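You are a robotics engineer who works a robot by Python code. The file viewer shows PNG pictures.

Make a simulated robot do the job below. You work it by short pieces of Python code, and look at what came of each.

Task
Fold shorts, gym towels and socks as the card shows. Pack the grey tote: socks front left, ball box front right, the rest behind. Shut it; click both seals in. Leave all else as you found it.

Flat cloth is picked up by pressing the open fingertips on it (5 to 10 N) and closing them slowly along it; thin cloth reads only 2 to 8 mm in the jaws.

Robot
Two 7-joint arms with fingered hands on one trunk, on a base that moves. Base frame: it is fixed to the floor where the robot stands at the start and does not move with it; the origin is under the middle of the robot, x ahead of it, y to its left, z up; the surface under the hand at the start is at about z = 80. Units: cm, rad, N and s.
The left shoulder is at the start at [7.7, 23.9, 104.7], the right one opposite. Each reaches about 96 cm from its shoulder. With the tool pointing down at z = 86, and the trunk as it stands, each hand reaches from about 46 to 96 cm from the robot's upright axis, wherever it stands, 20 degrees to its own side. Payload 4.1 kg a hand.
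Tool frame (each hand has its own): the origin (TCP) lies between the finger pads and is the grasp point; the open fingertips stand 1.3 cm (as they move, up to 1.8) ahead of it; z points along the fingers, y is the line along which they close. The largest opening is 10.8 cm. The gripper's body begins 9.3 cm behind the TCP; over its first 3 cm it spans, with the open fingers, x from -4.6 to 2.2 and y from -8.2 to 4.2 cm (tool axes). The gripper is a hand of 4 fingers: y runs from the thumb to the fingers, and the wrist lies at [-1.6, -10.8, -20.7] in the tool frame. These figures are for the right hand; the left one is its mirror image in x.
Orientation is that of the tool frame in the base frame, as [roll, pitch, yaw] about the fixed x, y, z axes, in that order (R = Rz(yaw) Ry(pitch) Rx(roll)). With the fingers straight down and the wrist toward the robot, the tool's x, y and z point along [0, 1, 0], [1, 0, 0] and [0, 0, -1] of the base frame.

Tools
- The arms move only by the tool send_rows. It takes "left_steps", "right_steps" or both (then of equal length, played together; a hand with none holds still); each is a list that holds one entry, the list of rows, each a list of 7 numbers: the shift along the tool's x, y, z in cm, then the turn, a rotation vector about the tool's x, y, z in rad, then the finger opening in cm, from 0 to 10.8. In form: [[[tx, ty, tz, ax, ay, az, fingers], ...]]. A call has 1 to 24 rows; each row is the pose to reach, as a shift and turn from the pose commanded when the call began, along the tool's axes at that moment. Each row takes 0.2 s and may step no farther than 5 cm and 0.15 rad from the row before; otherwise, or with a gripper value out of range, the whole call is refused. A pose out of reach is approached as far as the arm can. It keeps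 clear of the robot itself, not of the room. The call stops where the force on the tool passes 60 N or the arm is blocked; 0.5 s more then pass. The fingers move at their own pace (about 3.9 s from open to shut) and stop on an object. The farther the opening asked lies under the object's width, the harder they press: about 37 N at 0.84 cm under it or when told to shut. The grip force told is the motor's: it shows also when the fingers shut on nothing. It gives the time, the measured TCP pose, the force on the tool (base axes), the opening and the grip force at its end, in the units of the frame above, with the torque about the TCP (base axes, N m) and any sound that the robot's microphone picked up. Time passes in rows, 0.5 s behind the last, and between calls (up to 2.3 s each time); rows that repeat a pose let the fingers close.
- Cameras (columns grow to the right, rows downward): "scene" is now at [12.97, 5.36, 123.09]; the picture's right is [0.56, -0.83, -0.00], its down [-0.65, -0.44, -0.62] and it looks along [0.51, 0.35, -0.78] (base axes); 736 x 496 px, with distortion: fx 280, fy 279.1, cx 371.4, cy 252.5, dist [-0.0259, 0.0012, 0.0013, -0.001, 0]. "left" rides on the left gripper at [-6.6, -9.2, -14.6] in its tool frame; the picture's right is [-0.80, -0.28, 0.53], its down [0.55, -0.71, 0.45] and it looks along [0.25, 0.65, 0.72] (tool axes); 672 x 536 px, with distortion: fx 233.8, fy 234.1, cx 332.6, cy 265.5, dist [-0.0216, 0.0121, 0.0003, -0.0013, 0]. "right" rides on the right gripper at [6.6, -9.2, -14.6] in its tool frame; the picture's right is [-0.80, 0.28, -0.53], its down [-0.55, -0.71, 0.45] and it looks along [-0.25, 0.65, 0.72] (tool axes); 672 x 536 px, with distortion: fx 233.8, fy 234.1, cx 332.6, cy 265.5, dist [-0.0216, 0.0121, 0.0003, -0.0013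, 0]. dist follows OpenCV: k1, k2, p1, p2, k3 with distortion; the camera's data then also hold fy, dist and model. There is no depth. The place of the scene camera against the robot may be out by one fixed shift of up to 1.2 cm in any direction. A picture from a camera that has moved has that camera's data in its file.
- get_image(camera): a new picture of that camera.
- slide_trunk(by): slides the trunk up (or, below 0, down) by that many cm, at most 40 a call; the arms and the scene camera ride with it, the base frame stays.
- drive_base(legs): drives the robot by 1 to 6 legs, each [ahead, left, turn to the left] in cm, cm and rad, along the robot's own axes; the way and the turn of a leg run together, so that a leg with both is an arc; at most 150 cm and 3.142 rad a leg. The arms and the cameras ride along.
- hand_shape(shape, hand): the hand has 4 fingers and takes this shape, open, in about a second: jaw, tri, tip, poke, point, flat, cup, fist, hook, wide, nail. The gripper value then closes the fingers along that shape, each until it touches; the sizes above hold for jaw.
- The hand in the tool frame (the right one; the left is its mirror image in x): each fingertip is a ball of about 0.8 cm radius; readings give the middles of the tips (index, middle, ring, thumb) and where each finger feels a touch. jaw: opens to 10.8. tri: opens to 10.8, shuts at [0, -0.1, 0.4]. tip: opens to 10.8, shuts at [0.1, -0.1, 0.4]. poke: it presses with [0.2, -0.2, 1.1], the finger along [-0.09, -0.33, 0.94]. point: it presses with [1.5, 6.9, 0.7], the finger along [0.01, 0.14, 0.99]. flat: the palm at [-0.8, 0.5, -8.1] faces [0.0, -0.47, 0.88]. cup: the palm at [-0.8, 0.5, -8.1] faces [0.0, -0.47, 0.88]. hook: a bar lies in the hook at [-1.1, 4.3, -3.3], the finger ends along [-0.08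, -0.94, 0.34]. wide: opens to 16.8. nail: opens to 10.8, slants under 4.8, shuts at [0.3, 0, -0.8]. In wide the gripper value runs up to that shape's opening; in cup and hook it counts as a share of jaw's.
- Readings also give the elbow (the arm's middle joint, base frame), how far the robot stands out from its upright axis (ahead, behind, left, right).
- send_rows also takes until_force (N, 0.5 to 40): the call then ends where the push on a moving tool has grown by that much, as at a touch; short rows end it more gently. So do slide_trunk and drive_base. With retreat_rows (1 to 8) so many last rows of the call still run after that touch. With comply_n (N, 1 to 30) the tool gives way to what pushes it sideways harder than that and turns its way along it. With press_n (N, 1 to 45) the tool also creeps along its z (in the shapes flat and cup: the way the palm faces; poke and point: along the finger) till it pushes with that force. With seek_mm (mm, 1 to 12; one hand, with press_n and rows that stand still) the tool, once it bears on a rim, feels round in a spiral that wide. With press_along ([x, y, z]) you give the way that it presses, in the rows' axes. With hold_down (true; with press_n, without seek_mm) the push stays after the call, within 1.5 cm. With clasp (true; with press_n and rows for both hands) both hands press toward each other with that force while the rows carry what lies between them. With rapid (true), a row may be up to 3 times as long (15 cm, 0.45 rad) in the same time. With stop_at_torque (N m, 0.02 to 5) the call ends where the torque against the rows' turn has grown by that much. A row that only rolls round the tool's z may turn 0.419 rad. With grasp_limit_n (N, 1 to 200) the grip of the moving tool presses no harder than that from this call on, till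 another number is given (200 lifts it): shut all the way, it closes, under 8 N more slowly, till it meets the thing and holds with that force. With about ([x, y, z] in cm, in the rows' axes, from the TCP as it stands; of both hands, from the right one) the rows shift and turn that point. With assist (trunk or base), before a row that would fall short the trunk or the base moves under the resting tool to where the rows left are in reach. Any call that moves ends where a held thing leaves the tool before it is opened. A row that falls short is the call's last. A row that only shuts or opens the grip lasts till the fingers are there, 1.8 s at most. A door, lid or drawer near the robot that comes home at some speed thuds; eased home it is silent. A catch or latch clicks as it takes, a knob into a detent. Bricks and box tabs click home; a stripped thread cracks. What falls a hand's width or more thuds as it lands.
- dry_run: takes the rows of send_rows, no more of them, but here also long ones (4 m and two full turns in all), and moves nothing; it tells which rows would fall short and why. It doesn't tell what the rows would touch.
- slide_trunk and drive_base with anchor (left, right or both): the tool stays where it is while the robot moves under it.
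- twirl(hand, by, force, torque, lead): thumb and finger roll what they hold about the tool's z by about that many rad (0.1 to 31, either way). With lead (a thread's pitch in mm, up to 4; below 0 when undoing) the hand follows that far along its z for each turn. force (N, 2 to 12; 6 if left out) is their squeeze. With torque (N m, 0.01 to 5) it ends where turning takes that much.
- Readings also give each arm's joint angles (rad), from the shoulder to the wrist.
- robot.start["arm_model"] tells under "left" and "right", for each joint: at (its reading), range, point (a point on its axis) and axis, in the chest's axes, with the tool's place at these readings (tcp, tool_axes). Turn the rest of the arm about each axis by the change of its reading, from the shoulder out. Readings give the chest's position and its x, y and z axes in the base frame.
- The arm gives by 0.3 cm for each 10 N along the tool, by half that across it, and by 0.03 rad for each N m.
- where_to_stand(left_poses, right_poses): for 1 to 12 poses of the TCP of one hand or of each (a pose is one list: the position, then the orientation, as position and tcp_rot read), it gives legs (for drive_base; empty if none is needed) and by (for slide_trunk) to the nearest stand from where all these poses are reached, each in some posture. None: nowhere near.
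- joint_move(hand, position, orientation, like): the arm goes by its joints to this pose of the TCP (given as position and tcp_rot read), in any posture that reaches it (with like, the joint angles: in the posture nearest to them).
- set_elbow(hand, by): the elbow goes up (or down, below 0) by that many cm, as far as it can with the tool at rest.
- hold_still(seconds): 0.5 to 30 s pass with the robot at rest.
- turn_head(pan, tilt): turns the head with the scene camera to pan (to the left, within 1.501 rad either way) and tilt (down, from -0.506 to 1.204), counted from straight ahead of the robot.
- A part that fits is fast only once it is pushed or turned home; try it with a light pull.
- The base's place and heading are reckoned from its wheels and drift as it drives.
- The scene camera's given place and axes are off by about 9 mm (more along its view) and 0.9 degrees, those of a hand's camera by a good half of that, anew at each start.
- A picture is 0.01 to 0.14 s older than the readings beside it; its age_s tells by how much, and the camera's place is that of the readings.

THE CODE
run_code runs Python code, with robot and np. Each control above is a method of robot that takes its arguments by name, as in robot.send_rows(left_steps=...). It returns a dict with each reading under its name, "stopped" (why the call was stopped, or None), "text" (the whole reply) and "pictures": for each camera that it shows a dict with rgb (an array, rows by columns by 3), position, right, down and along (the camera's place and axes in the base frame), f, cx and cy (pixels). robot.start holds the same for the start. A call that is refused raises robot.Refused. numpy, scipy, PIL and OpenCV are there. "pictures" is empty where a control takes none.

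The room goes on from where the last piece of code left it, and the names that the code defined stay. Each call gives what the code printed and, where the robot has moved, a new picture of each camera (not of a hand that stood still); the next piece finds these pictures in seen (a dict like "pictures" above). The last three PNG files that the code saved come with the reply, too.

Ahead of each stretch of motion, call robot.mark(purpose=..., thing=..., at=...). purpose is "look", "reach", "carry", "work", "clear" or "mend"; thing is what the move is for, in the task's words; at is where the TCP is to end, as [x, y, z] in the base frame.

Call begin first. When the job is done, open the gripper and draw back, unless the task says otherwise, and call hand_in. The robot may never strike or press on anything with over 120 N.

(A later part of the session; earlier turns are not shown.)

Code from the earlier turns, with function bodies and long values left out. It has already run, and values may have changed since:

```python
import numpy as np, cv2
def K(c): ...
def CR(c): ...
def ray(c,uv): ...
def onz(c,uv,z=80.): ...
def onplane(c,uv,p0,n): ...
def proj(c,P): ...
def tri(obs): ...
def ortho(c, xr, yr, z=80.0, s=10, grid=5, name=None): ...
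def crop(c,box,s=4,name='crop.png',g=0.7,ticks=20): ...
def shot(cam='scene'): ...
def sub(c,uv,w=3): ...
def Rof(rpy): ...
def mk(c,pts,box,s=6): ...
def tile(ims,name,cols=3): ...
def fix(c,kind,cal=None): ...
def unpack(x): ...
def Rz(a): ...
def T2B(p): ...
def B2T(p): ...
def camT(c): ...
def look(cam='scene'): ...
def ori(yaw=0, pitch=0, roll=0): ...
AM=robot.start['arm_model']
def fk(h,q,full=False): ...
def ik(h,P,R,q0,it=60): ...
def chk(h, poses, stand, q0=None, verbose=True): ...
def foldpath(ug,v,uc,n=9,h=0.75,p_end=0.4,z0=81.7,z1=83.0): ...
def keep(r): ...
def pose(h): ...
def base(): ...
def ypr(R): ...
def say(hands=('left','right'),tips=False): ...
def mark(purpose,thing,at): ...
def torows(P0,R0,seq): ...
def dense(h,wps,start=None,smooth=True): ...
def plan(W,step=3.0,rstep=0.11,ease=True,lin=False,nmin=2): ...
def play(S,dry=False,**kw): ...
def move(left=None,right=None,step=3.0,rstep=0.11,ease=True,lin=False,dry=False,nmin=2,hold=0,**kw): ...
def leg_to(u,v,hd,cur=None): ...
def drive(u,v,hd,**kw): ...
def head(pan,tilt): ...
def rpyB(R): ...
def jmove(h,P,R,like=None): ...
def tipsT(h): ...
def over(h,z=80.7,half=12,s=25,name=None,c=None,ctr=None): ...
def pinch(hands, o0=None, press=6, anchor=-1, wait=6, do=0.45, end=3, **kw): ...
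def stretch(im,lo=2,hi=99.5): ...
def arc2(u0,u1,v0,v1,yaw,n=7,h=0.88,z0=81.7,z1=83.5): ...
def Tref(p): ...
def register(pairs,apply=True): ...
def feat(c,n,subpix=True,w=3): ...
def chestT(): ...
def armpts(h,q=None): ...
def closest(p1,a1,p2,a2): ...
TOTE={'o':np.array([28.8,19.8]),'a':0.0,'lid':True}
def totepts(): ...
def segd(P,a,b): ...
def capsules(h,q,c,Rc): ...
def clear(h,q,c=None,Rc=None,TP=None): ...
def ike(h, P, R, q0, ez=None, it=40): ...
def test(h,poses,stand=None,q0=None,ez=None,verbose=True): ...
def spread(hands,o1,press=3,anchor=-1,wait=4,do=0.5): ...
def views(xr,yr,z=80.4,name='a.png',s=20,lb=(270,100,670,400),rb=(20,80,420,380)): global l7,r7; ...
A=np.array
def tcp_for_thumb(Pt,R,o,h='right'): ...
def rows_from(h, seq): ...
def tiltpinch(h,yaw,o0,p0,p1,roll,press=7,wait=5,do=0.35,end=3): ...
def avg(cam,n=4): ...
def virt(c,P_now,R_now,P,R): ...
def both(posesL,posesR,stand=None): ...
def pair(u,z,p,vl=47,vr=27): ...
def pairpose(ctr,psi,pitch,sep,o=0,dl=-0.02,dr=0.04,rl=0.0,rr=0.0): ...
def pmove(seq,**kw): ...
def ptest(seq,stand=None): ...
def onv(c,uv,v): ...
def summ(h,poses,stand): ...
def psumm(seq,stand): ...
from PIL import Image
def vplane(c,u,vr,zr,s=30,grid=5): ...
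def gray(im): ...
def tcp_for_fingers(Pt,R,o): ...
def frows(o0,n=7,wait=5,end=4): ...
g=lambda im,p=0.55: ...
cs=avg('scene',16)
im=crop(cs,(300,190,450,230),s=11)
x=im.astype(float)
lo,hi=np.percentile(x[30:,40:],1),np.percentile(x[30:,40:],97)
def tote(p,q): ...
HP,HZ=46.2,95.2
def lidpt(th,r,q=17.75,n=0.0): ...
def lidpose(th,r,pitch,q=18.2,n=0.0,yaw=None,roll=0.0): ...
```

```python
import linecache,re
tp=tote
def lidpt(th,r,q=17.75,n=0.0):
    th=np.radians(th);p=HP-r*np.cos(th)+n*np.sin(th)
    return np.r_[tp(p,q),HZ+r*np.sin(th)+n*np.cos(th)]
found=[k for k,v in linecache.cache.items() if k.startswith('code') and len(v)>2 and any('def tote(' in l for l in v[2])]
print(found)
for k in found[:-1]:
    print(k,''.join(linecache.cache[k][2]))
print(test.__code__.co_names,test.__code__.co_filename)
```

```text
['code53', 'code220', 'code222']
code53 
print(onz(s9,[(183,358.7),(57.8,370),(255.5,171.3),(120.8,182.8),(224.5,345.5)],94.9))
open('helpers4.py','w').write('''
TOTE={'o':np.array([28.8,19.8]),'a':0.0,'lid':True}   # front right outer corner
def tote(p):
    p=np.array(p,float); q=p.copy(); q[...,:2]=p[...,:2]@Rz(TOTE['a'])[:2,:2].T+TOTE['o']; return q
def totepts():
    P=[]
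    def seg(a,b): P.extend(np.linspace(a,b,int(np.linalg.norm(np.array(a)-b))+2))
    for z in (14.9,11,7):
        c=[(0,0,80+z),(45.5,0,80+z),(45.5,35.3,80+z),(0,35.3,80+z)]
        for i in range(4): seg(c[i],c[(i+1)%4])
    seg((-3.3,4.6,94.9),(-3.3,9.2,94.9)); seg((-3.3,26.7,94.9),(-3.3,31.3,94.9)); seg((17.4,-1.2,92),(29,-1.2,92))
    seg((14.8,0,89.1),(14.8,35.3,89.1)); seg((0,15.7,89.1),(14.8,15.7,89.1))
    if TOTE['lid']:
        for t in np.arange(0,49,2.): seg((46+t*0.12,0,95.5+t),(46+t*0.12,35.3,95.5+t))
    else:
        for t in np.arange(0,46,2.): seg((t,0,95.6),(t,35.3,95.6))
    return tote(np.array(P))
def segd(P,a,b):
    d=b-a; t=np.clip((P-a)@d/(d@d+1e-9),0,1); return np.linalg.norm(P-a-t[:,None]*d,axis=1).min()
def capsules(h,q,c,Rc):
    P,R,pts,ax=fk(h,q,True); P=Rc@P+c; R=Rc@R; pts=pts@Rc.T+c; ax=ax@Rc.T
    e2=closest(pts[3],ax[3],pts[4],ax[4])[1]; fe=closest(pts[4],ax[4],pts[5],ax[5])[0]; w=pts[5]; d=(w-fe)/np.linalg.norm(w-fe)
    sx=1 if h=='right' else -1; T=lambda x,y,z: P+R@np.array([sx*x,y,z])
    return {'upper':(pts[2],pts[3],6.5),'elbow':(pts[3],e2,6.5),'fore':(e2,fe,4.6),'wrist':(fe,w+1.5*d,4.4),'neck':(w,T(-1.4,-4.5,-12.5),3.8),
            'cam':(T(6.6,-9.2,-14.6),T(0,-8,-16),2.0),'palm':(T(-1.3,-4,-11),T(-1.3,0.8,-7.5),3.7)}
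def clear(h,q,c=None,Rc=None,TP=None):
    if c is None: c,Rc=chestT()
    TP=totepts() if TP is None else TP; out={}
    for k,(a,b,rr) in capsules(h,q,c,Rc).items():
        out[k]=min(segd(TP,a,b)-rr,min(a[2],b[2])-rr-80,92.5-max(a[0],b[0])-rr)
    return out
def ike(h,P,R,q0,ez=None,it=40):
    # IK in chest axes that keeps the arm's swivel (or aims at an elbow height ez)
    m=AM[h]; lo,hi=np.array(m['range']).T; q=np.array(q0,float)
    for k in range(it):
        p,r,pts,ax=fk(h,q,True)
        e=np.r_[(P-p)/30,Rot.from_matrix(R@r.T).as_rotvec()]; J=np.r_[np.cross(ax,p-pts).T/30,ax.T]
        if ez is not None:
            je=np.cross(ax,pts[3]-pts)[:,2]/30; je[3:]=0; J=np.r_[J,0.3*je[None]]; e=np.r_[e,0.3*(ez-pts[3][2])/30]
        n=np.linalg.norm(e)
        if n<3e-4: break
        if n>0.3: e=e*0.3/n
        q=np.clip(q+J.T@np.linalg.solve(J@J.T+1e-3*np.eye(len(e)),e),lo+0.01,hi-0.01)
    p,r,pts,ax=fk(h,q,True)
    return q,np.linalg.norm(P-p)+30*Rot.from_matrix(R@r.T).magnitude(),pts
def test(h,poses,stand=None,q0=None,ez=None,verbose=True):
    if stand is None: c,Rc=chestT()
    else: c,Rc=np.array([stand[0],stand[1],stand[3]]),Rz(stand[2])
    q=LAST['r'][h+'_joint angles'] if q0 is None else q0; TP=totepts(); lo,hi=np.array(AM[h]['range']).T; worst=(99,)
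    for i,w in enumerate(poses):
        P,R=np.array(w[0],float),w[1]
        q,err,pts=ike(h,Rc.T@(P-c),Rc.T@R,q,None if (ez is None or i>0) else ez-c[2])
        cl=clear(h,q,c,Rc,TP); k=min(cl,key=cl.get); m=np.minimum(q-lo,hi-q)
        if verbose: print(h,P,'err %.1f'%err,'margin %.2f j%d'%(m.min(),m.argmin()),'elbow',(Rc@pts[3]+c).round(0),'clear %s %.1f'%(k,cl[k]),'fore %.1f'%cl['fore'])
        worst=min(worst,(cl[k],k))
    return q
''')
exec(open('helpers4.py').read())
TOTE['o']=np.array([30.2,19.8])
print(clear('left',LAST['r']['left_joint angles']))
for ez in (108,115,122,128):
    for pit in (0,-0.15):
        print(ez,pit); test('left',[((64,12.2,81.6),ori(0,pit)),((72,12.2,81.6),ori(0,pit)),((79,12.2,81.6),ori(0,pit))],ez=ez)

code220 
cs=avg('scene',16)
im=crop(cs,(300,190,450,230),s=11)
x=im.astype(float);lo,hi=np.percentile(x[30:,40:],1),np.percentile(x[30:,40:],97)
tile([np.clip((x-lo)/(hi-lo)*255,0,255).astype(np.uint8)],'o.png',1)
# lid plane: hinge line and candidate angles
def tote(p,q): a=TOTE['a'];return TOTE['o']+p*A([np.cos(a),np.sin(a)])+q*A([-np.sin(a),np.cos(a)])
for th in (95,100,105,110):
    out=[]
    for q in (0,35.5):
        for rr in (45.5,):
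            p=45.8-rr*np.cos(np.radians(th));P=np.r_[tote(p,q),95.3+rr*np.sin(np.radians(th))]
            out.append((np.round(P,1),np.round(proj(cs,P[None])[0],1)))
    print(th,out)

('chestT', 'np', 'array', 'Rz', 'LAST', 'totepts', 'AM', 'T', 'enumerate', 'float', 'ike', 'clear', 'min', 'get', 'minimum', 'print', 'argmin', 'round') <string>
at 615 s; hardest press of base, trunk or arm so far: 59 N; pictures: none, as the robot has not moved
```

```python
def tote(p):
    p=np.array(p,float); q=p.copy(); q[...,:2]=p[...,:2]@Rz(TOTE['a'])[:2,:2].T+TOTE['o']; return q
def tp(p,q): return tote([p,q,0])[:2]
TOTE['lid']=False
for stand in [(-4.85,34.5,0,142),(0,34.5,0,142),(0,42,0,142)]:
    print(stand);test('right',[(A([62,26,110]),ori(0,0.2,0)),(A([70,28,125]),ori(0,0.5,0)),lidpose(100,50,0.6),lidpose(104,50,0.6),lidpose(104,46.8,0.6)],stand=stand)
arc=[(76,0.6),(65,0.65),(55,0.72),(45,0.8),(35,0.9),(25,1.0),(15,1.08),(7,1.12),(0,1.15)]
for stand in [(-26,34.5,0,142),(-26,42,0,142),(-30,42,0,135)]:
    print(stand);test('right',[lidpose(t,46.9,p) for t,p in arc],stand=stand)
TOTE['lid']=True
print(AM['right']['range'])
```

```text
(-4.85, 34.5, 0, 142)
right [ 62.  26. 110.] err 0.0 margin 0.57 j5 elbow [ 31.  -5. 121.] clear palm 18.2 fore 22.0
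right [ 70.  28. 125.] err 0.0 margin 0.61 j5 elbow [ 36.  -2. 127.] clear palm 21.7 fore 29.3
right [ 86.25  33.61 144.44] err 0.0 margin 0.74 j1 elbow [ 42.  12. 143.] clear palm 6.2 fore 24.1
right [ 89.66  33.46 143.71] err 0.0 margin 0.67 j1 elbow [ 42.  15. 144.] clear palm 2.8 fore 20.6
right [ 88.88  33.49 140.61] err 0.0 margin 0.69 j1 elbow [ 42.  13. 141.] clear palm 3.5 fore 21.5
(0, 34.5, 0, 142)
right [ 62.  26. 110.] err 0.0 margin 0.47 j3 elbow [ 35.  -6. 120.] clear palm 18.2 fore 21.6
right [ 70.  28. 125.] err 0.0 margin 0.49 j5 elbow [ 40.  -4. 126.] clear palm 21.7 fore 28.8
right [ 86.25  33.61 144.44] err 0.0 margin 0.71 j5 elbow [ 47.   8. 141.] clear palm 6.2 fore 24.1
right [ 89.66  33.46 143.71] err 0.0 margin 0.77 j1 elbow [ 47.  10. 142.] clear palm 2.8 fore 20.7
right [ 88.88  33.49 140.61] err 0.0 margin 0.78 j1 elbow [ 47.   9. 139.] clear palm 3.5 fore 21.5
(0, 42, 0, 142)
right [ 62.  26. 110.] err 0.0 margin 0.40 j3 elbow [ 31.  -5. 122.] clear palm 18.2 fore 22.2
right [ 70.  28. 125.] err 0.0 margin 0.45 j3 elbow [ 37.  -2. 127.] clear palm 21.7 fore 29.0
right [ 86.25  33.61 144.44] err 0.0 margin 0.74 j5 elbow [ 46.  10. 140.] clear palm 6.2 fore 24.1
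right [ 89.66  33.46 143.71] err 0.0 margin 0.85 j5 elbow [ 46.  12. 141.] clear palm 2.8 fore 20.6
right [ 88.88  33.49 140.61] err 0.0 margin 0.84 j5 elbow [ 46.  11. 139.] clear palm 3.5 fore 21.4
(-26, 34.5, 0, 142)
right [ 66.24  34.51 140.71] err 0.0 margin 0.70 j1 elbow [ 21.  13. 141.] clear palm 26.2 fore 41.1
right [ 57.77  34.89 137.71] err 0.0 margin 0.69 j5 elbow [ 20.   7. 136.] clear palm 35.0 fore 36.8
right [ 50.7   35.21 133.62] err 0.0 margin 0.54 j5 elbow [ 18.   4. 131.] clear elbow 31.7 fore 32.5
right [ 44.44  35.5  128.36] err 0.0 margin 0.45 j5 elbow [ 16.   3. 126.] clear fore 27.9 fore 27.9
right [ 39.19  35.73 122.1 ] err 0.0 margin 0.40 j5 elbow [ 13.   2. 121.] clear fore 22.9 fore 22.9
right [ 35.11  35.92 115.02] err 0.0 margin 0.39 j5 elbow [ 10.   2. 117.] clear fore 18.1 fore 18.1
right [ 32.32  36.04 107.34] err 0.0 margin 0.38 j5 elbow [  7.   3. 114.] clear palm 13.0 fore 15.2
right [ 31.07  36.1  100.92] err 0.0 margin 0.38 j5 elbow [  4.   5. 112.] clear palm 7.8 fore 9.9
right [30.72 36.11 95.2 ] err 0.0 margin 0.39 j5 elbow [  3.   7. 110.] clear fore 4.1 fore 4.1
(-26, 42, 0, 142)
right [ 66.24  34.51 140.71] err 0.0 margin 0.85 j1 elbow [ 21.  14. 140.] clear palm 26.2 fore 39.9
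right [ 57.77  34.89 137.71] err 0.0 margin 0.73 j5 elbow [ 19.   8. 135.] clear elbow 34.3 fore 36.0
right [ 50.7   35.21 133.62] err 0.0 margin 0.60 j5 elbow [ 16.   6. 130.] clear elbow 31.1 fore 32.1
right [ 44.44  35.5  128.36] err 0.0 margin 0.53 j5 elbow [ 13.   4. 125.] clear fore 27.9 fore 27.9
right [ 39.19  35.73 122.1 ] err 0.0 margin 0.51 j5 elbow [  9.   3. 120.] clear fore 23.1 fore 23.1
right [ 35.11  35.92 115.02] err 0.0 margin 0.53 j5 elbow [  5.   3. 116.] clear fore 18.4 fore 18.4
right [ 32.32  36.04 107.34] err 0.0 margin 0.53 j5 elbow [  2.   3. 113.] clear palm 13.0 fore 15.5
right [ 31.07  36.1  100.92] err 0.0 margin 0.52 j5 elbow [  0.   5. 111.] clear palm 7.8 fore 9.9
right [30.72 36.11 95.2 ] err 0.0 margin 0.51 j5 elbow [ -1.   8. 110.] clear fore 4.1 fore 4.1
(-30, 42, 0, 135)
right [ 66.24  34.51 140.71] err 0.0 margin 0.72 j3 elbow [ 17.  20. 139.] clear palm 26.2 fore 39.9
right [ 57.77  34.89 137.71] err 0.0 margin 0.80 j5 elbow [ 16.  11. 134.] clear elbow 33.5 fore 35.3
right [ 50.7   35.21 133.62] err 0.0 margin 0.65 j5 elbow [ 15.   7. 129.] clear elbow 30.3 fore 31.6
right [ 44.44  35.5  128.36] err 0.0 margin 0.55 j5 elbow [ 12.   5. 123.] clear elbow 27.4 fore 27.5
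right [ 39.19  35.73 122.1 ] err 0.0 margin 0.51 j5 elbow [  9.   3. 118.] clear fore 22.6 fore 22.6
right [ 35.11  35.92 115.02] err 0.0 margin 0.52 j5 elbow [  5.   3. 113.] clear fore 18.2 fore 18.2
right [ 32.32  36.04 107.34] err 0.0 margin 0.53 j5 elbow [  2.   3. 110.] clear palm 13.0 fore 15.4
right [ 31.07  36.1  100.92] err 0.0 margin 0.54 j5 elbow [  0.   4. 107.] clear palm 7.8 fore 9.6
right [30.72 36.11 95.2 ] err 0.0 margin 0.53 j5 elbow [ -1.   6. 106.] clear fore 3.7 fore 3.7
[[-1.15192, 2.96706], [-0.40143, 2.56563], [-2.56563, 2.56563], [0.03491, 2.51327], [-2.86234, 2.86234], [-2.00713, 2.00713], [-3.00197, 3.00197]]
at 615 s; hardest press of base, trunk or arm so far: 59 N; pictures: none, as the robot has not moved
```

```python
Pa,Ra=lidpose(97,51.0,0.6)
Rs=[(A([63,27,112]),ori(0,0.22,0),2.6),(A([72,31,132]),ori(-0.03,0.5,0),2.5),(Pa,Ra,2.4)]
Ls=[(A([59,48,108]),ori(-0.08,0.12,0),3),(A([56,62,117]),ori(-0.2,0.45,0),3),(A([54,68,121]),ori(-0.3,0.7,0),3)]
test('left',[x[:2] for x in Ls]);print(Pa)
mark('reach','grey tote lid',Pa)
res=move(left=Ls,right=Rs,step=3.5)
say(tips=True)
cl=avg('left',6);cr=avg('right',6);cs=avg('scene',6)
tile([g(cl['rgb'],0.6),g(cr['rgb'],0.6)],'h.png',2)
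```

```text
left [ 59.  48. 108.] err 0.0 margin 0.48 j3 elbow [ 28.  79. 121.] clear palm 17.1 fore 22.9
left [ 56.  62. 117.] err 0.0 margin 0.24 j3 elbow [ 15.  92. 129.] clear palm 26.7 fore 28.5
left [ 54.  68. 121.] err 0.0 margin 0.32 j3 elbow [  5.  94. 129.] clear fore 31.4 fore 31.4
[ 83.78  33.72 145.82]
t 619.0 stopped None base [ -4.85  34.5   -0.02 142.2 ]
  left [ 53.97  68.06 120.93] ypr [-0.3   0.7  -0.01] open 2.86 grip 0.1 F [ 0.8 -4.1 -2.2] q [-0.05  1.22 -0.33  2.22 -0.13 -0.43  1.25] elb [  5.  94. 128.]
    tips [[-0.95, 2.19, 0.33], [1.03, 2.24, 0.4], [2.77, 2.31, 0.02], [0.12, -2.42, 0.34]]
  right [ 83.64  33.71 145.89] ypr [-0.04  0.6  -0.  ] open 2.47 grip 0.1 F [-1.   1.3  1.4] q [ 1.48  0.38 -0.94  1.22  0.28 -1.25  1.14] elb [ 43.   9. 143.]
    tips [[0.9, 1.97, 0.31], [-0.94, 1.94, 0.37], [-2.83, 1.99, -0.06], [-0.13, -2.06, 0.25]]
  >> left joints allow a turn about the tool's z of: [5.236, -2.094]
  >> right joints allow a turn about the tool's z of: [1.047, -1.571]
  >> hardest press of base, trunk or arm so far: 59 N
  >> stops so far: 2
at 619 s; hardest press of base, trunk or arm so far: 59 N; pictures: scene, right, left, h.png
```

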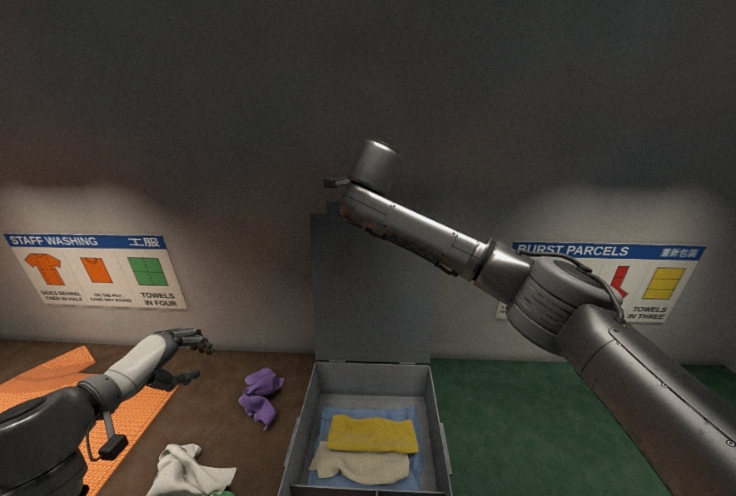

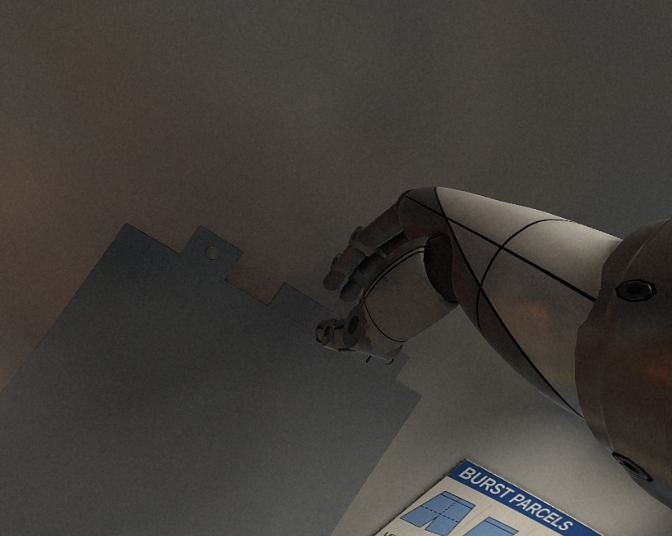

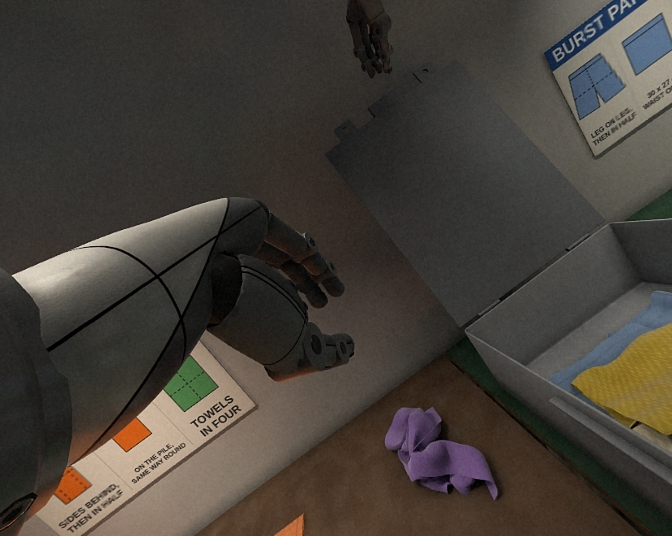

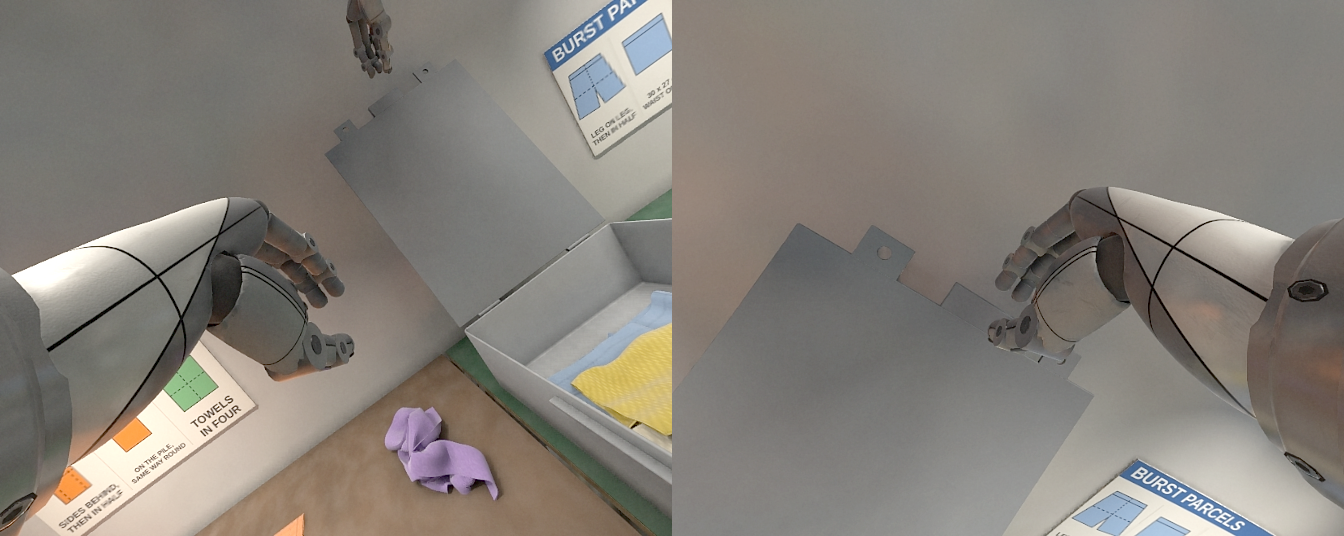

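```python
def cg(c,box,s):
    im=crop(c,box,s=s);x=im.astype(float);lo,hi=np.percentile(x[30:,40:],1),np.percentile(x[30:,40:],98)
    return np.clip((x-lo)/(hi-lo)*255,0,255).astype(np.uint8)
tile([cg(cl,(315,40,475,170),7),cg(cr,(110,205,330,330),5)],'h.png',1)
print('TL',tri([(cl,(326,154)),(cr,(127,223))]),tri([(cs,(308.7,212.8)),(cr,(127,223))]))
print('TR',tri([(cl,(457,59)),(cr,(421,395))]))
print('hole L',tri([(cl,(347,130)),(cr,(212,253))]),tri([(cs,(333,207)),(cr,(212,253))]))
print('lip L',tri([(cl,(369,109)),(cr,(285,282))]))
print('card TL',tri([(cl,(543,52)),(cr,(465,458))]),tri([(cs,(512.5,241)),(cr,(465,458))]))
print('hinge L',tri([(cl,(465,329)),(cs,(315,363))]),'hinge R',tri([(cl,(610,222)),(cs,(431,364.5))]))
```

```text
TL (array([ 89.77,  50.76, 139.91]), [0.19834811107761874, 0.19834811107758205]) (array([ 90.69,  51.41, 139.63]), [0.12858379457348326, 0.12858379457345545])
TR (array([ 88.26,  14.4 , 139.65]), [0.09881730437985482, 0.09881730437986684])
hole L (array([ 89.77,  43.79, 141.45]), [0.18784123992441648, 0.18784123992441837]) (array([ 89.26,  44.06, 141.82]), [0.19409973820632417, 0.19409973820630155])
lip L (array([ 90.32,  36.58, 142.51]), [0.12136943726344598, 0.12136943726344639])
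card TL (array([ 92.3 , -10.08, 129.93]), [0.15790075544571158, 0.15790075544570698]) (array([ 92.44, -10.02, 129.89]), [0.029110049326094543, 0.029110049326084752])
hinge L (array([76.96, 51.34, 95.47]), [0.07886251347630686, 0.07886251347630037]) hinge R (array([76.59, 15.1 , 94.6 ]), [0.1371628717462221, 0.13716287174622047])
at 619 s; hardest press of base, trunk or arm so far: 59 N; pictures: crop.png, h.png
```

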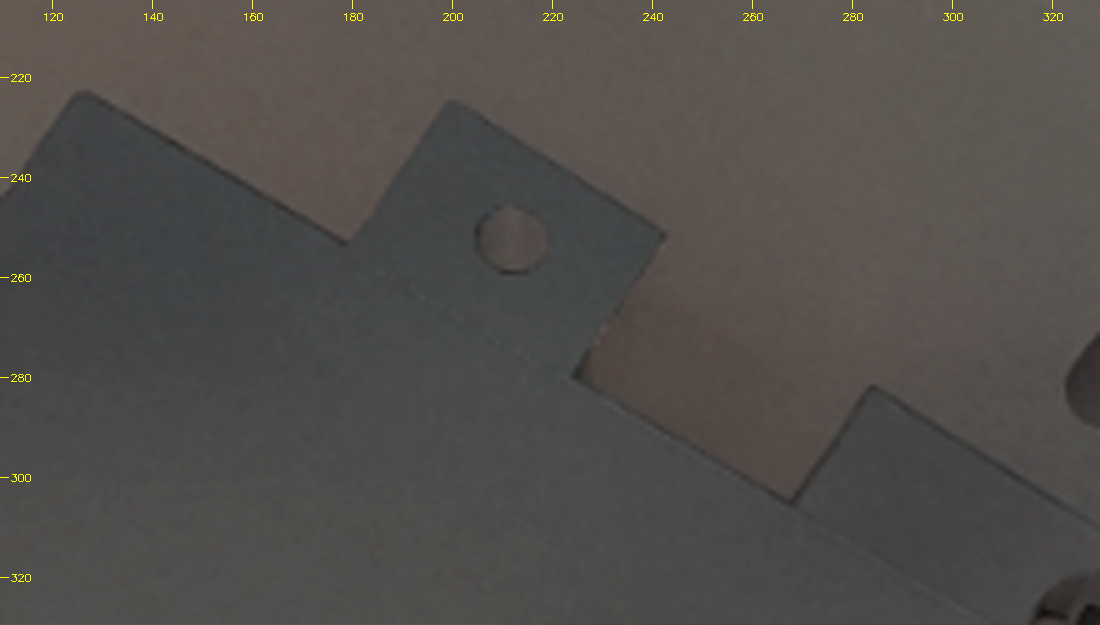

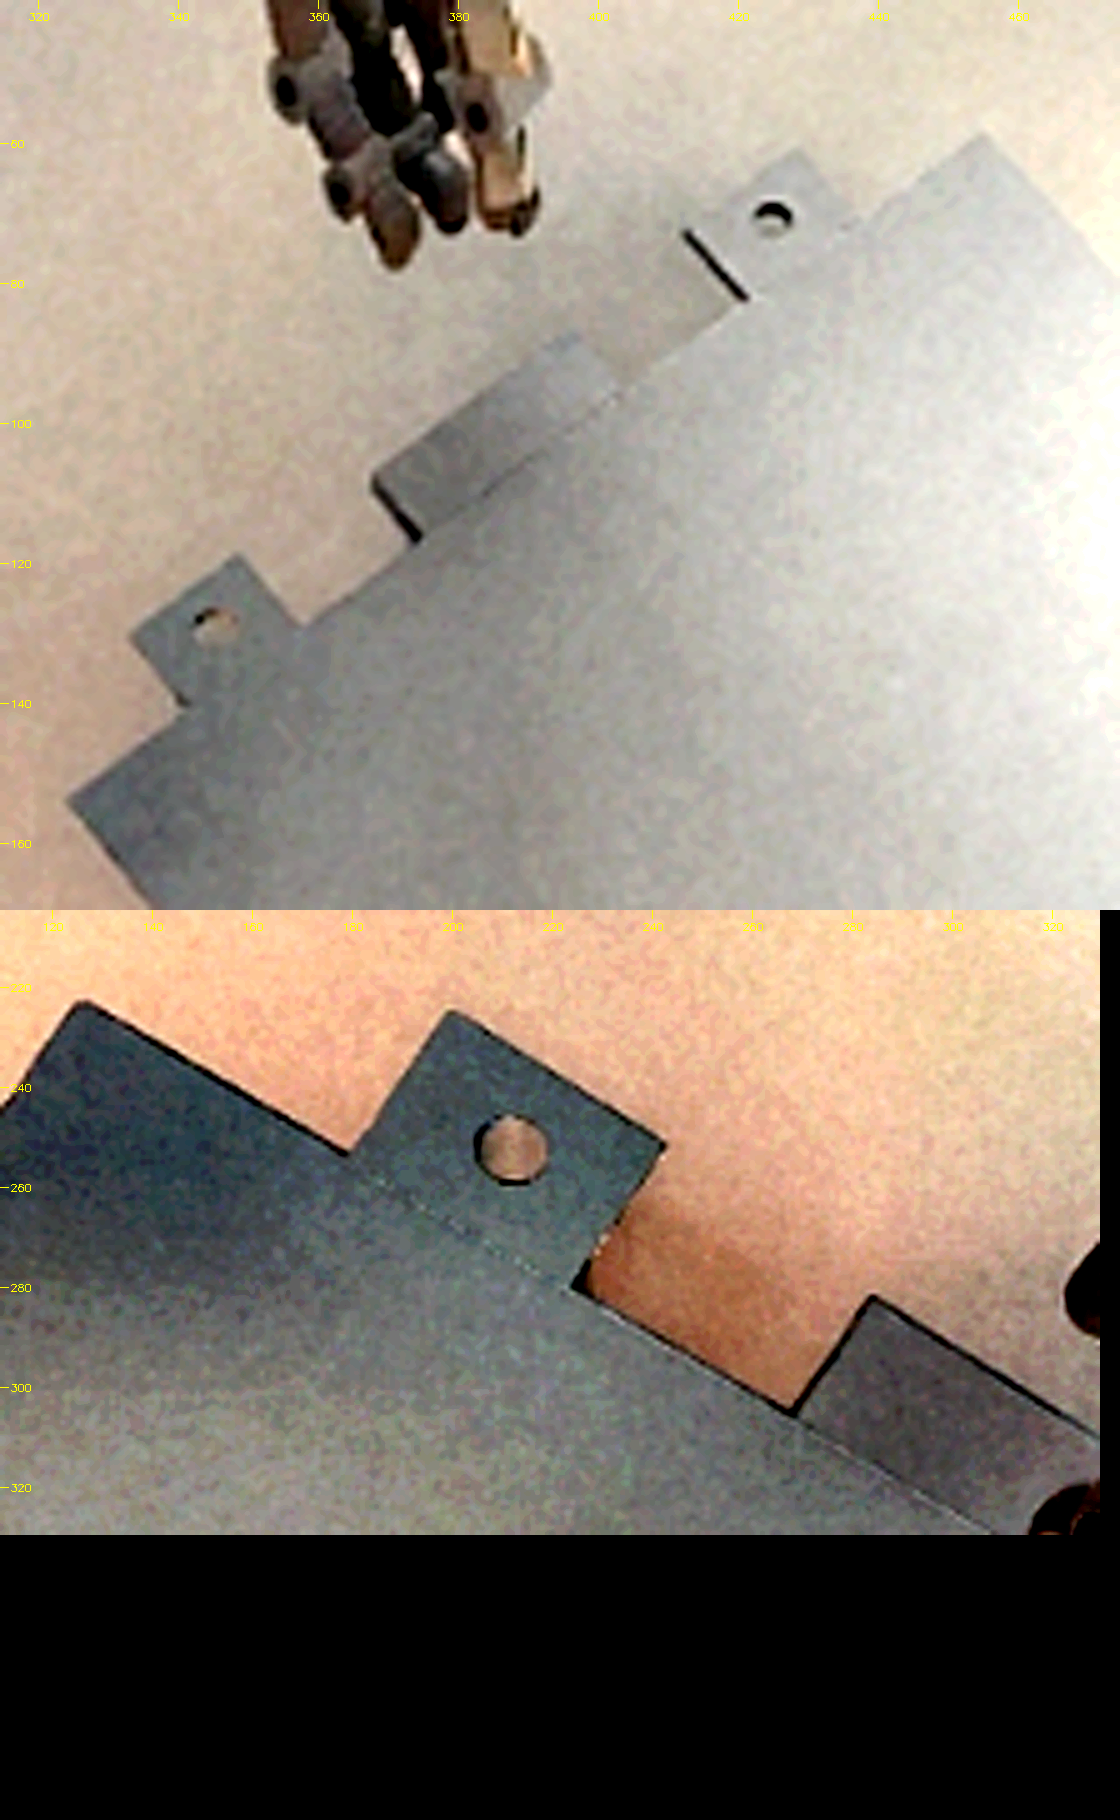

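```python
TH0=105.1
P1,R1=lidpose(101.5,50.3,0.6,q=18.0);P2,R2=lidpose(TH0,49.4,0.6,q=18.0)
print(P1,P2)
mark('reach','grey tote lid',lidpose(TH0,46.1,0.6,q=18.0)[0])
res=move(right=[(P1,R1,3.2),(P2,R2,3.2)],step=1.2,until_force=6)
say(('right',),tips=True)
cl=avg('left',6);cr=avg('right',6)
tile([cg(cl,(335,50,445,140),10),cg(cr,(220,220,400,390),6)],'h.png',1)
```

```text
[ 87.58  33.35 144.49] [ 90.42  33.22 142.89]
STOPPED stopped in row 9 (right hand): the force on the tool changed by as much as was asked; the commanded pose now lies on the row's line, as far along as the tool got
t 623.1 stopped stopped in row 9 (right hand): the force on the tool changed by as much as was asked; the commanded pose now lies on the row's line, as far along as the tool got base [ -4.85  34.5   -0.02 142.2 ]
  right [ 90.08  33.21 143.27] ypr [-0.05  0.6   0.  ] open 3.15 grip 0.0 F [-5.8  0.8  2.2] q [ 1.53  0.27 -0.97  0.83  0.31 -0.98  1.09] elb [ 42.  14. 144.]
    tips [[0.9, 2.3, 0.37], [-1.0, 2.34, 0.5], [-2.85, 2.39, 0.06], [-0.14, -2.63, 0.23]]
  >> right_touch: [-, -, -, [-0.17, -2.16, 0.79]]
  >> right joints allow a turn about the tool's z of: [0.524, -0.873]
  >> hardest press of base, trunk or arm so far: 59 N
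  >> stops so far: 2
  >> stopped in row 9 (right hand): the force on the tool changed by as much as was asked; the commanded pose now lies on the row's line, as far along as the tool got
at 623 s; hardest press of base, trunk or arm so far: 59 N; pictures: scene, right, crop.png
```

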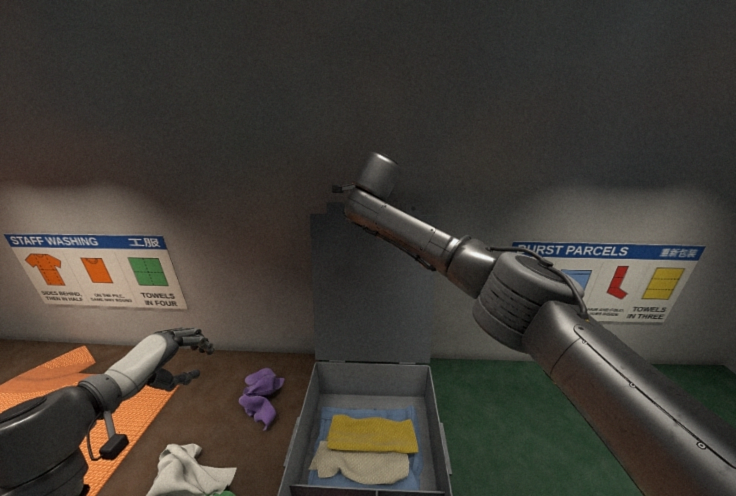

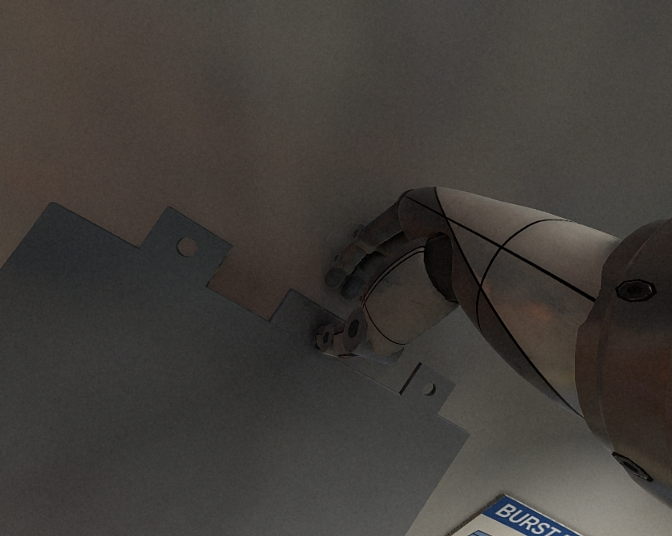

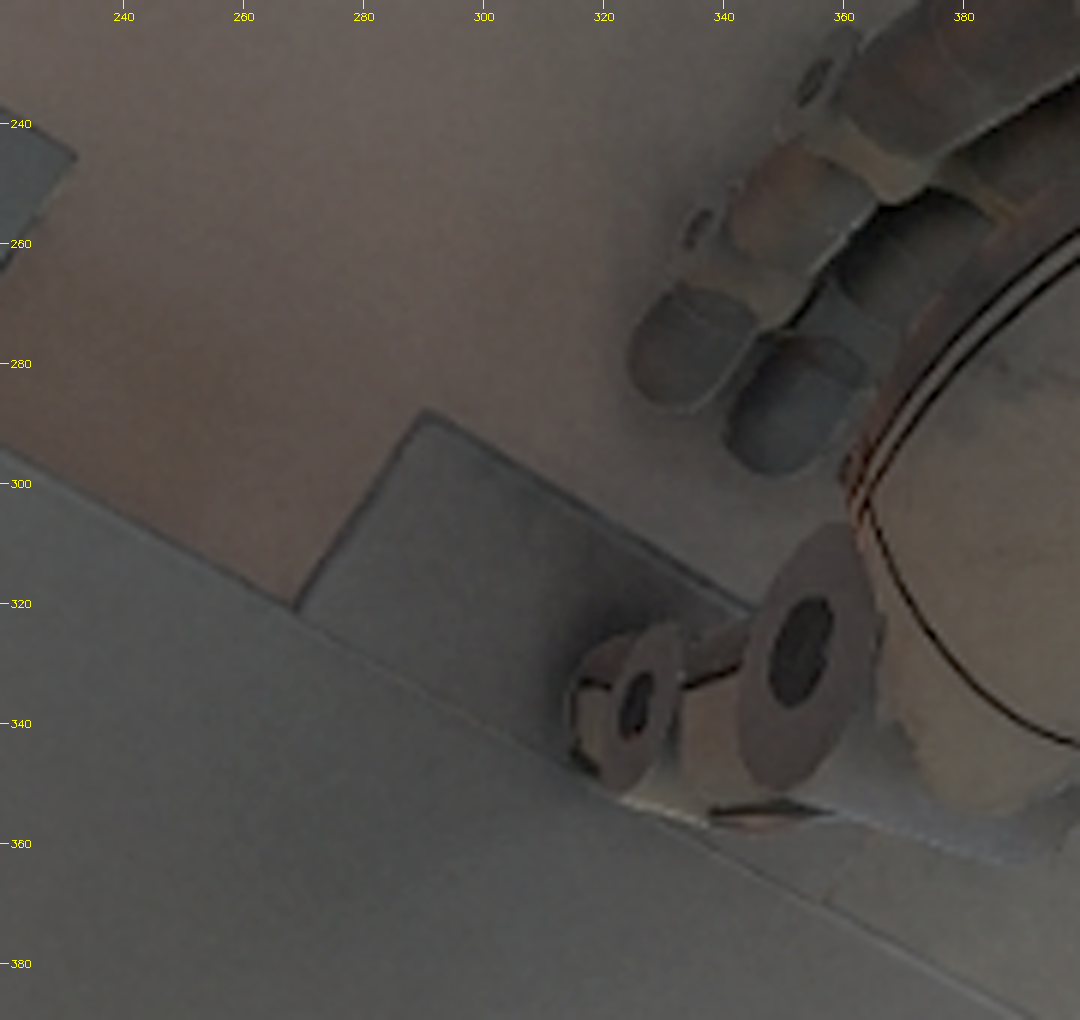

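```python
PR,RR=pose('right');Pc=PR+RR@A([-0.17,-2.16,0.79]);print(Pc)
a_=TOTE['a'];ex=A([np.cos(a_),np.sin(a_),0]);ey=A([-np.sin(a_),np.cos(a_),0])
H0=lidpt(0,0,0)
def lidco(P):
    d=A(P)-H0;return np.degrees(np.arctan2(d[2],-d@ex)),np.hypot(d@ex,d[2]),d@ey
print('contact',lidco(Pc),'tcp',lidco(PR))
th=np.radians(lidco(Pc)[0]);nn=ex*np.sin(th)+A([0,0,np.cos(th)])
def onplane(c,uv,P0,n):
    p1=onz(c,uv,0.)[0];p2=onz(c,uv,100.)[0];d=p2-p1;return p1+d*((P0-p1)@n)/(d@n)
for nm,uv in [('lip tip L',(291,289)),('lip root L',(269,321)),('TL',(52,202)),('TR',(469,434)),('holeL',(187,247)),('holeR',(429,389))]:
    P=onplane(cr,uv,Pc,nn);print(nm,np.round(P,2),np.round(lidco(P),2))
```

```text
[ 88.73  33.1  141.4 ]
contact (np.float64(103.61664234026266), np.float64(47.538946736313775), np.float64(17.799501997046622)) tcp (np.float64(104.61519271754332), np.float64(49.67744811132305), np.float64(17.967208789194547))
lip tip L [ 89.29  36.92 142.99] [103.62  49.17  21.64]
lip root L [ 88.66  36.98 140.36] [103.62  46.46  21.67]
TL [ 89.27  50.63 140.34] [103.62  46.45  35.34]
TR [ 87.61  15.33 140.08] [103.62  46.18  -0.  ]
holeL [ 89.33  43.85 141.88] [103.62  48.03  28.56]
holeR [ 88.34  22.14 141.8 ] [103.62  47.95   6.84]
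at 623 s; hardest press of base, trunk or arm so far: 59 N; pictures: none, as the robot has not moved
```

```python
P1,R1=lidpose(103.95,49.3,0.6,q=18.0);P2,R2=lidpose(103.95,46.3,0.6,q=18.0)
mark('reach','grey tote lid',P2)
res=move(right=[(P1,R1,3.2),(P2,R2,3.2)],step=0.8,until_force=7)
say(('right',),tips=True)
if not res['stopped']:
    P3,R3=lidpose(99,46.6,0.6,q=18.0)
    mark('work','grey tote lid',P3)
    res=move(right=[(P3,R3,2.3)],step=0.8,until_force=7)
    say(('right',),tips=True)
cl=avg('left',3);cr=avg('right',3)
tile([g(cl['rgb'],0.6),g(cr['rgb'],0.6)],'h.png',2)
```

```text
t 625.5 stopped None base [ -4.85  34.5   -0.02 142.2 ]
  right [ 88.87  33.28 139.91] ypr [-0.05  0.6   0.  ] open 3.2 grip 0.0 F [-0.1  1.5  2.3] q [ 1.45  0.29 -0.96  0.95  0.23 -1.03  1.14] elb [ 42.  12. 141.]
    tips [[0.9, 2.3, 0.37], [-1.0, 2.34, 0.5], [-2.85, 2.39, 0.06], [-0.28, -2.38, 0.32]]
  >> right joints allow a turn about the tool's z of: [0.698, -1.047]
  >> hardest press of base, trunk or arm so far: 59 N
  >> stops so far: 2
t 627.9 stopped None base [ -4.85  34.5   -0.02 142.2 ]
  right [ 84.78  33.44 141.23] ypr [-0.05  0.6   0.  ] open 2.16 grip 0.0 F [-0.7  1.6  1.4] q [ 1.4   0.35 -0.92  1.19  0.21 -1.19  1.15] elb [ 42.   9. 140.]
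    tips [[0.86, 1.81, 0.43], [-0.99, 1.76, 0.4], [-2.87, 1.91, -0.05], [-0.08, -1.94, 0.31]]
  >> right joints allow a turn about the tool's z of: [1.047, -1.571]
  >> hardest press of base, trunk or arm so far: 59 N
  >> stops so far: 2
at 628 s; hardest press of base, trunk or arm so far: 59 N; pictures: scene, right, h.png
```

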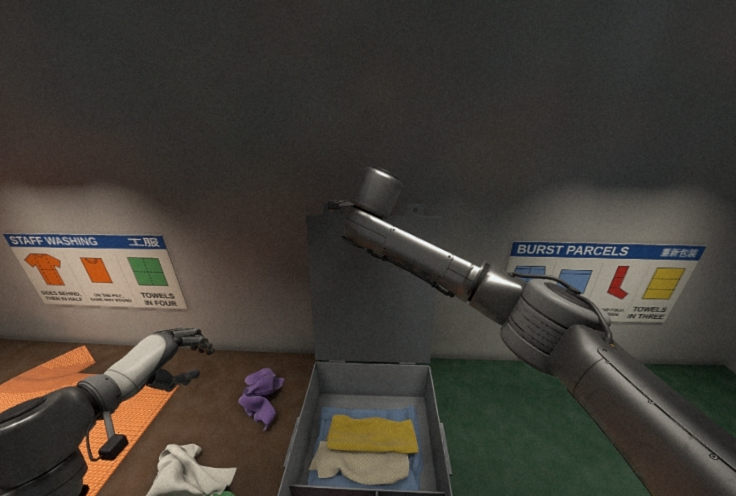

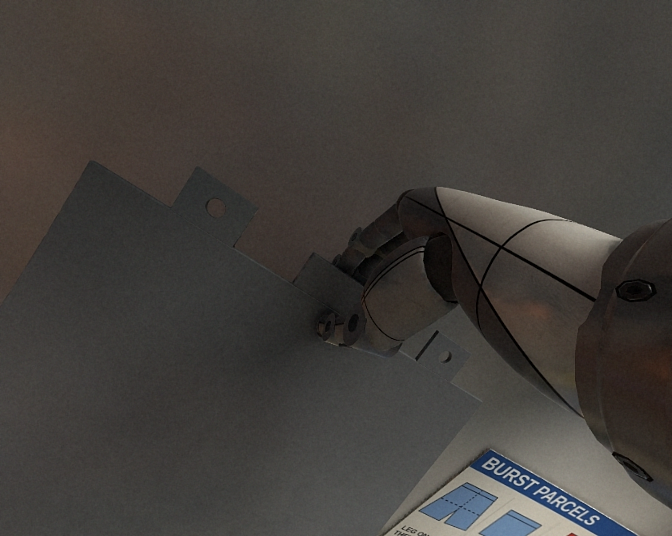

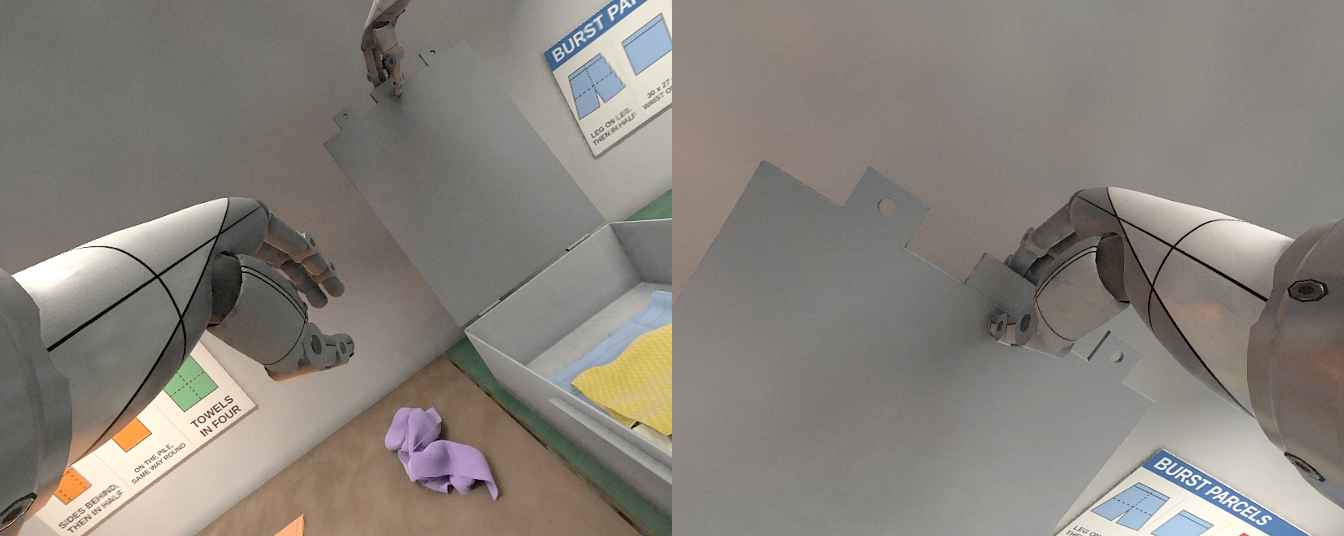

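```python
mark('work','grey tote lid',[64.8,34.3,141.2])
b=base()
res=drive(b[0]-20,b[1]+0.9,b[2],until_force=12)
say(tips=True)
print(lidco(pose('right')[0]))
cl=avg('left',3);cr=avg('right',3);cs=avg('scene',3)
tile([g(cl['rgb'],0.6),g(cr['rgb'],0.6)],'h.png',2)
```

```text
t 635.9 stopped None base [-24.62  35.31  -0.02 142.2 ]
  left [ 34.08  68.59 120.97] ypr [-0.31  0.7  -0.01] open 2.86 grip 0.0 F [-0.1 -3.5 -2. ] q [-0.05  1.22 -0.33  2.22 -0.13 -0.43  1.25] elb [-15.  95. 128.]
    tips [[-0.95, 2.19, 0.33], [1.03, 2.24, 0.4], [2.77, 2.31, 0.02], [0.12, -2.42, 0.34]]
  right [ 64.66  33.8  141.26] ypr [-0.05  0.6   0.  ] open 2.16 grip 0.0 F [-1.8  3.   1.1] q [ 1.4   0.35 -0.93  1.19  0.2  -1.19  1.15] elb [ 22.  10. 140.]
    tips [[0.89, 1.89, 0.55], [-0.96, 1.86, 0.4], [-2.87, 1.91, -0.05], [-0.09, -2.02, 0.34]]
  >> right_touch: [-, -, -, [-0.07, -1.18, 0.6]]
  >> hardest press of base, trunk or arm so far: 59 N
  >> stops so far: 2
(np.float64(74.3717029193565), np.float64(47.828226962015854), np.float64(17.412710266308043))
at 636 s; hardest press of base, trunk or arm so far: 59 N; pictures: scene, right, left, h.png
```

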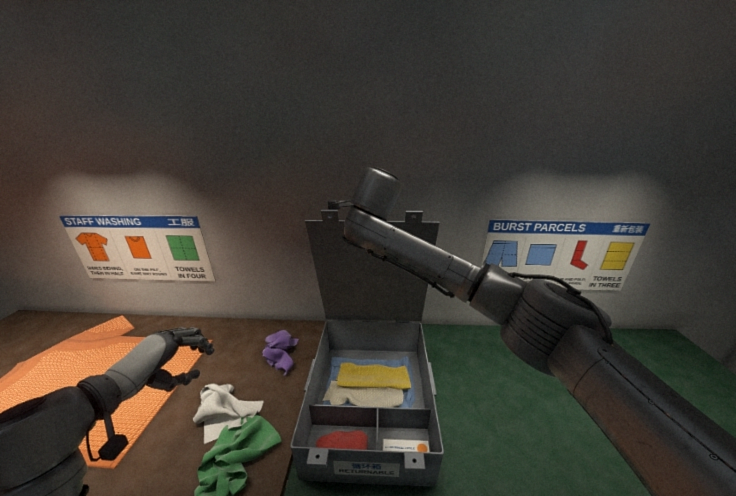

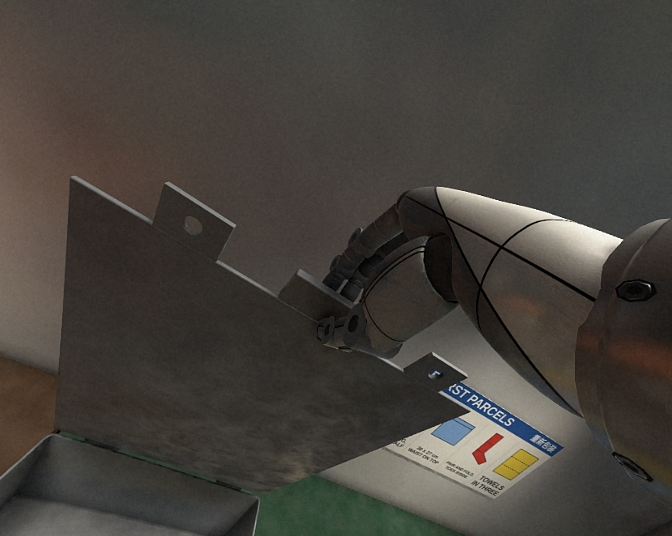

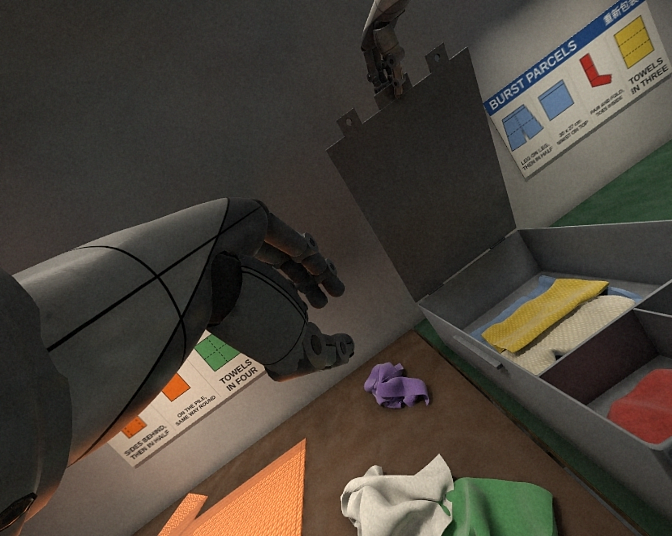

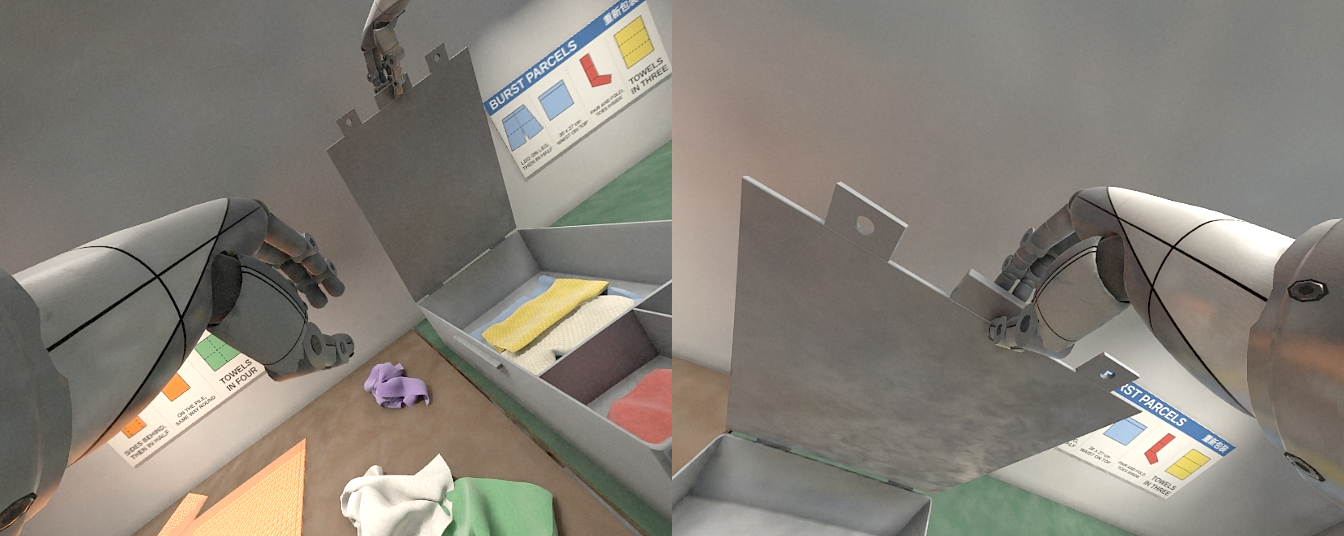

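```python
cs=avg('scene',6)
a=ortho(cs,(24,82),(10,58),z=94.9,s=18);b=ortho(cl,(24,82),(10,58),z=94.9,s=18)
tile([stretch(a),stretch(b)],'o.png',2)
PR,RR=pose('right');Pc=PR+RR@A([-0.07,-1.18,0.6]);print(lidco(Pc))
th=np.radians(lidco(Pc)[0]);nn=ex*np.sin(th)+A([0,0,np.cos(th)])
for nm,uv in [('lip tip L',(298,274)),('TL',(71,180)),('TR',(467,411)),('holeL',(193,226)),('holeR',(436,374))]:
    P=onplane(cr,uv,Pc,nn);print(nm,np.round(P,2),np.round(lidco(P),2))
```

```text
(np.float64(73.24205352642058), np.float64(46.88926173440748), np.float64(17.35020522850092))
lip tip L [ 63.54  37.83 142.33] [73.24 49.22 21.39]
TL [ 64.99  51.52 139.55] [73.24 46.31 35.13]
TR [ 63.49  16.21 139.25] [73.24 46.   -0.21]
holeL [ 64.18  44.77 141.23] [73.24 48.07 28.36]
holeR [ 63.23  23.   141.15] [73.24 47.98  6.56]
at 636 s; hardest press of base, trunk or arm so far: 59 N; pictures: o.png
```

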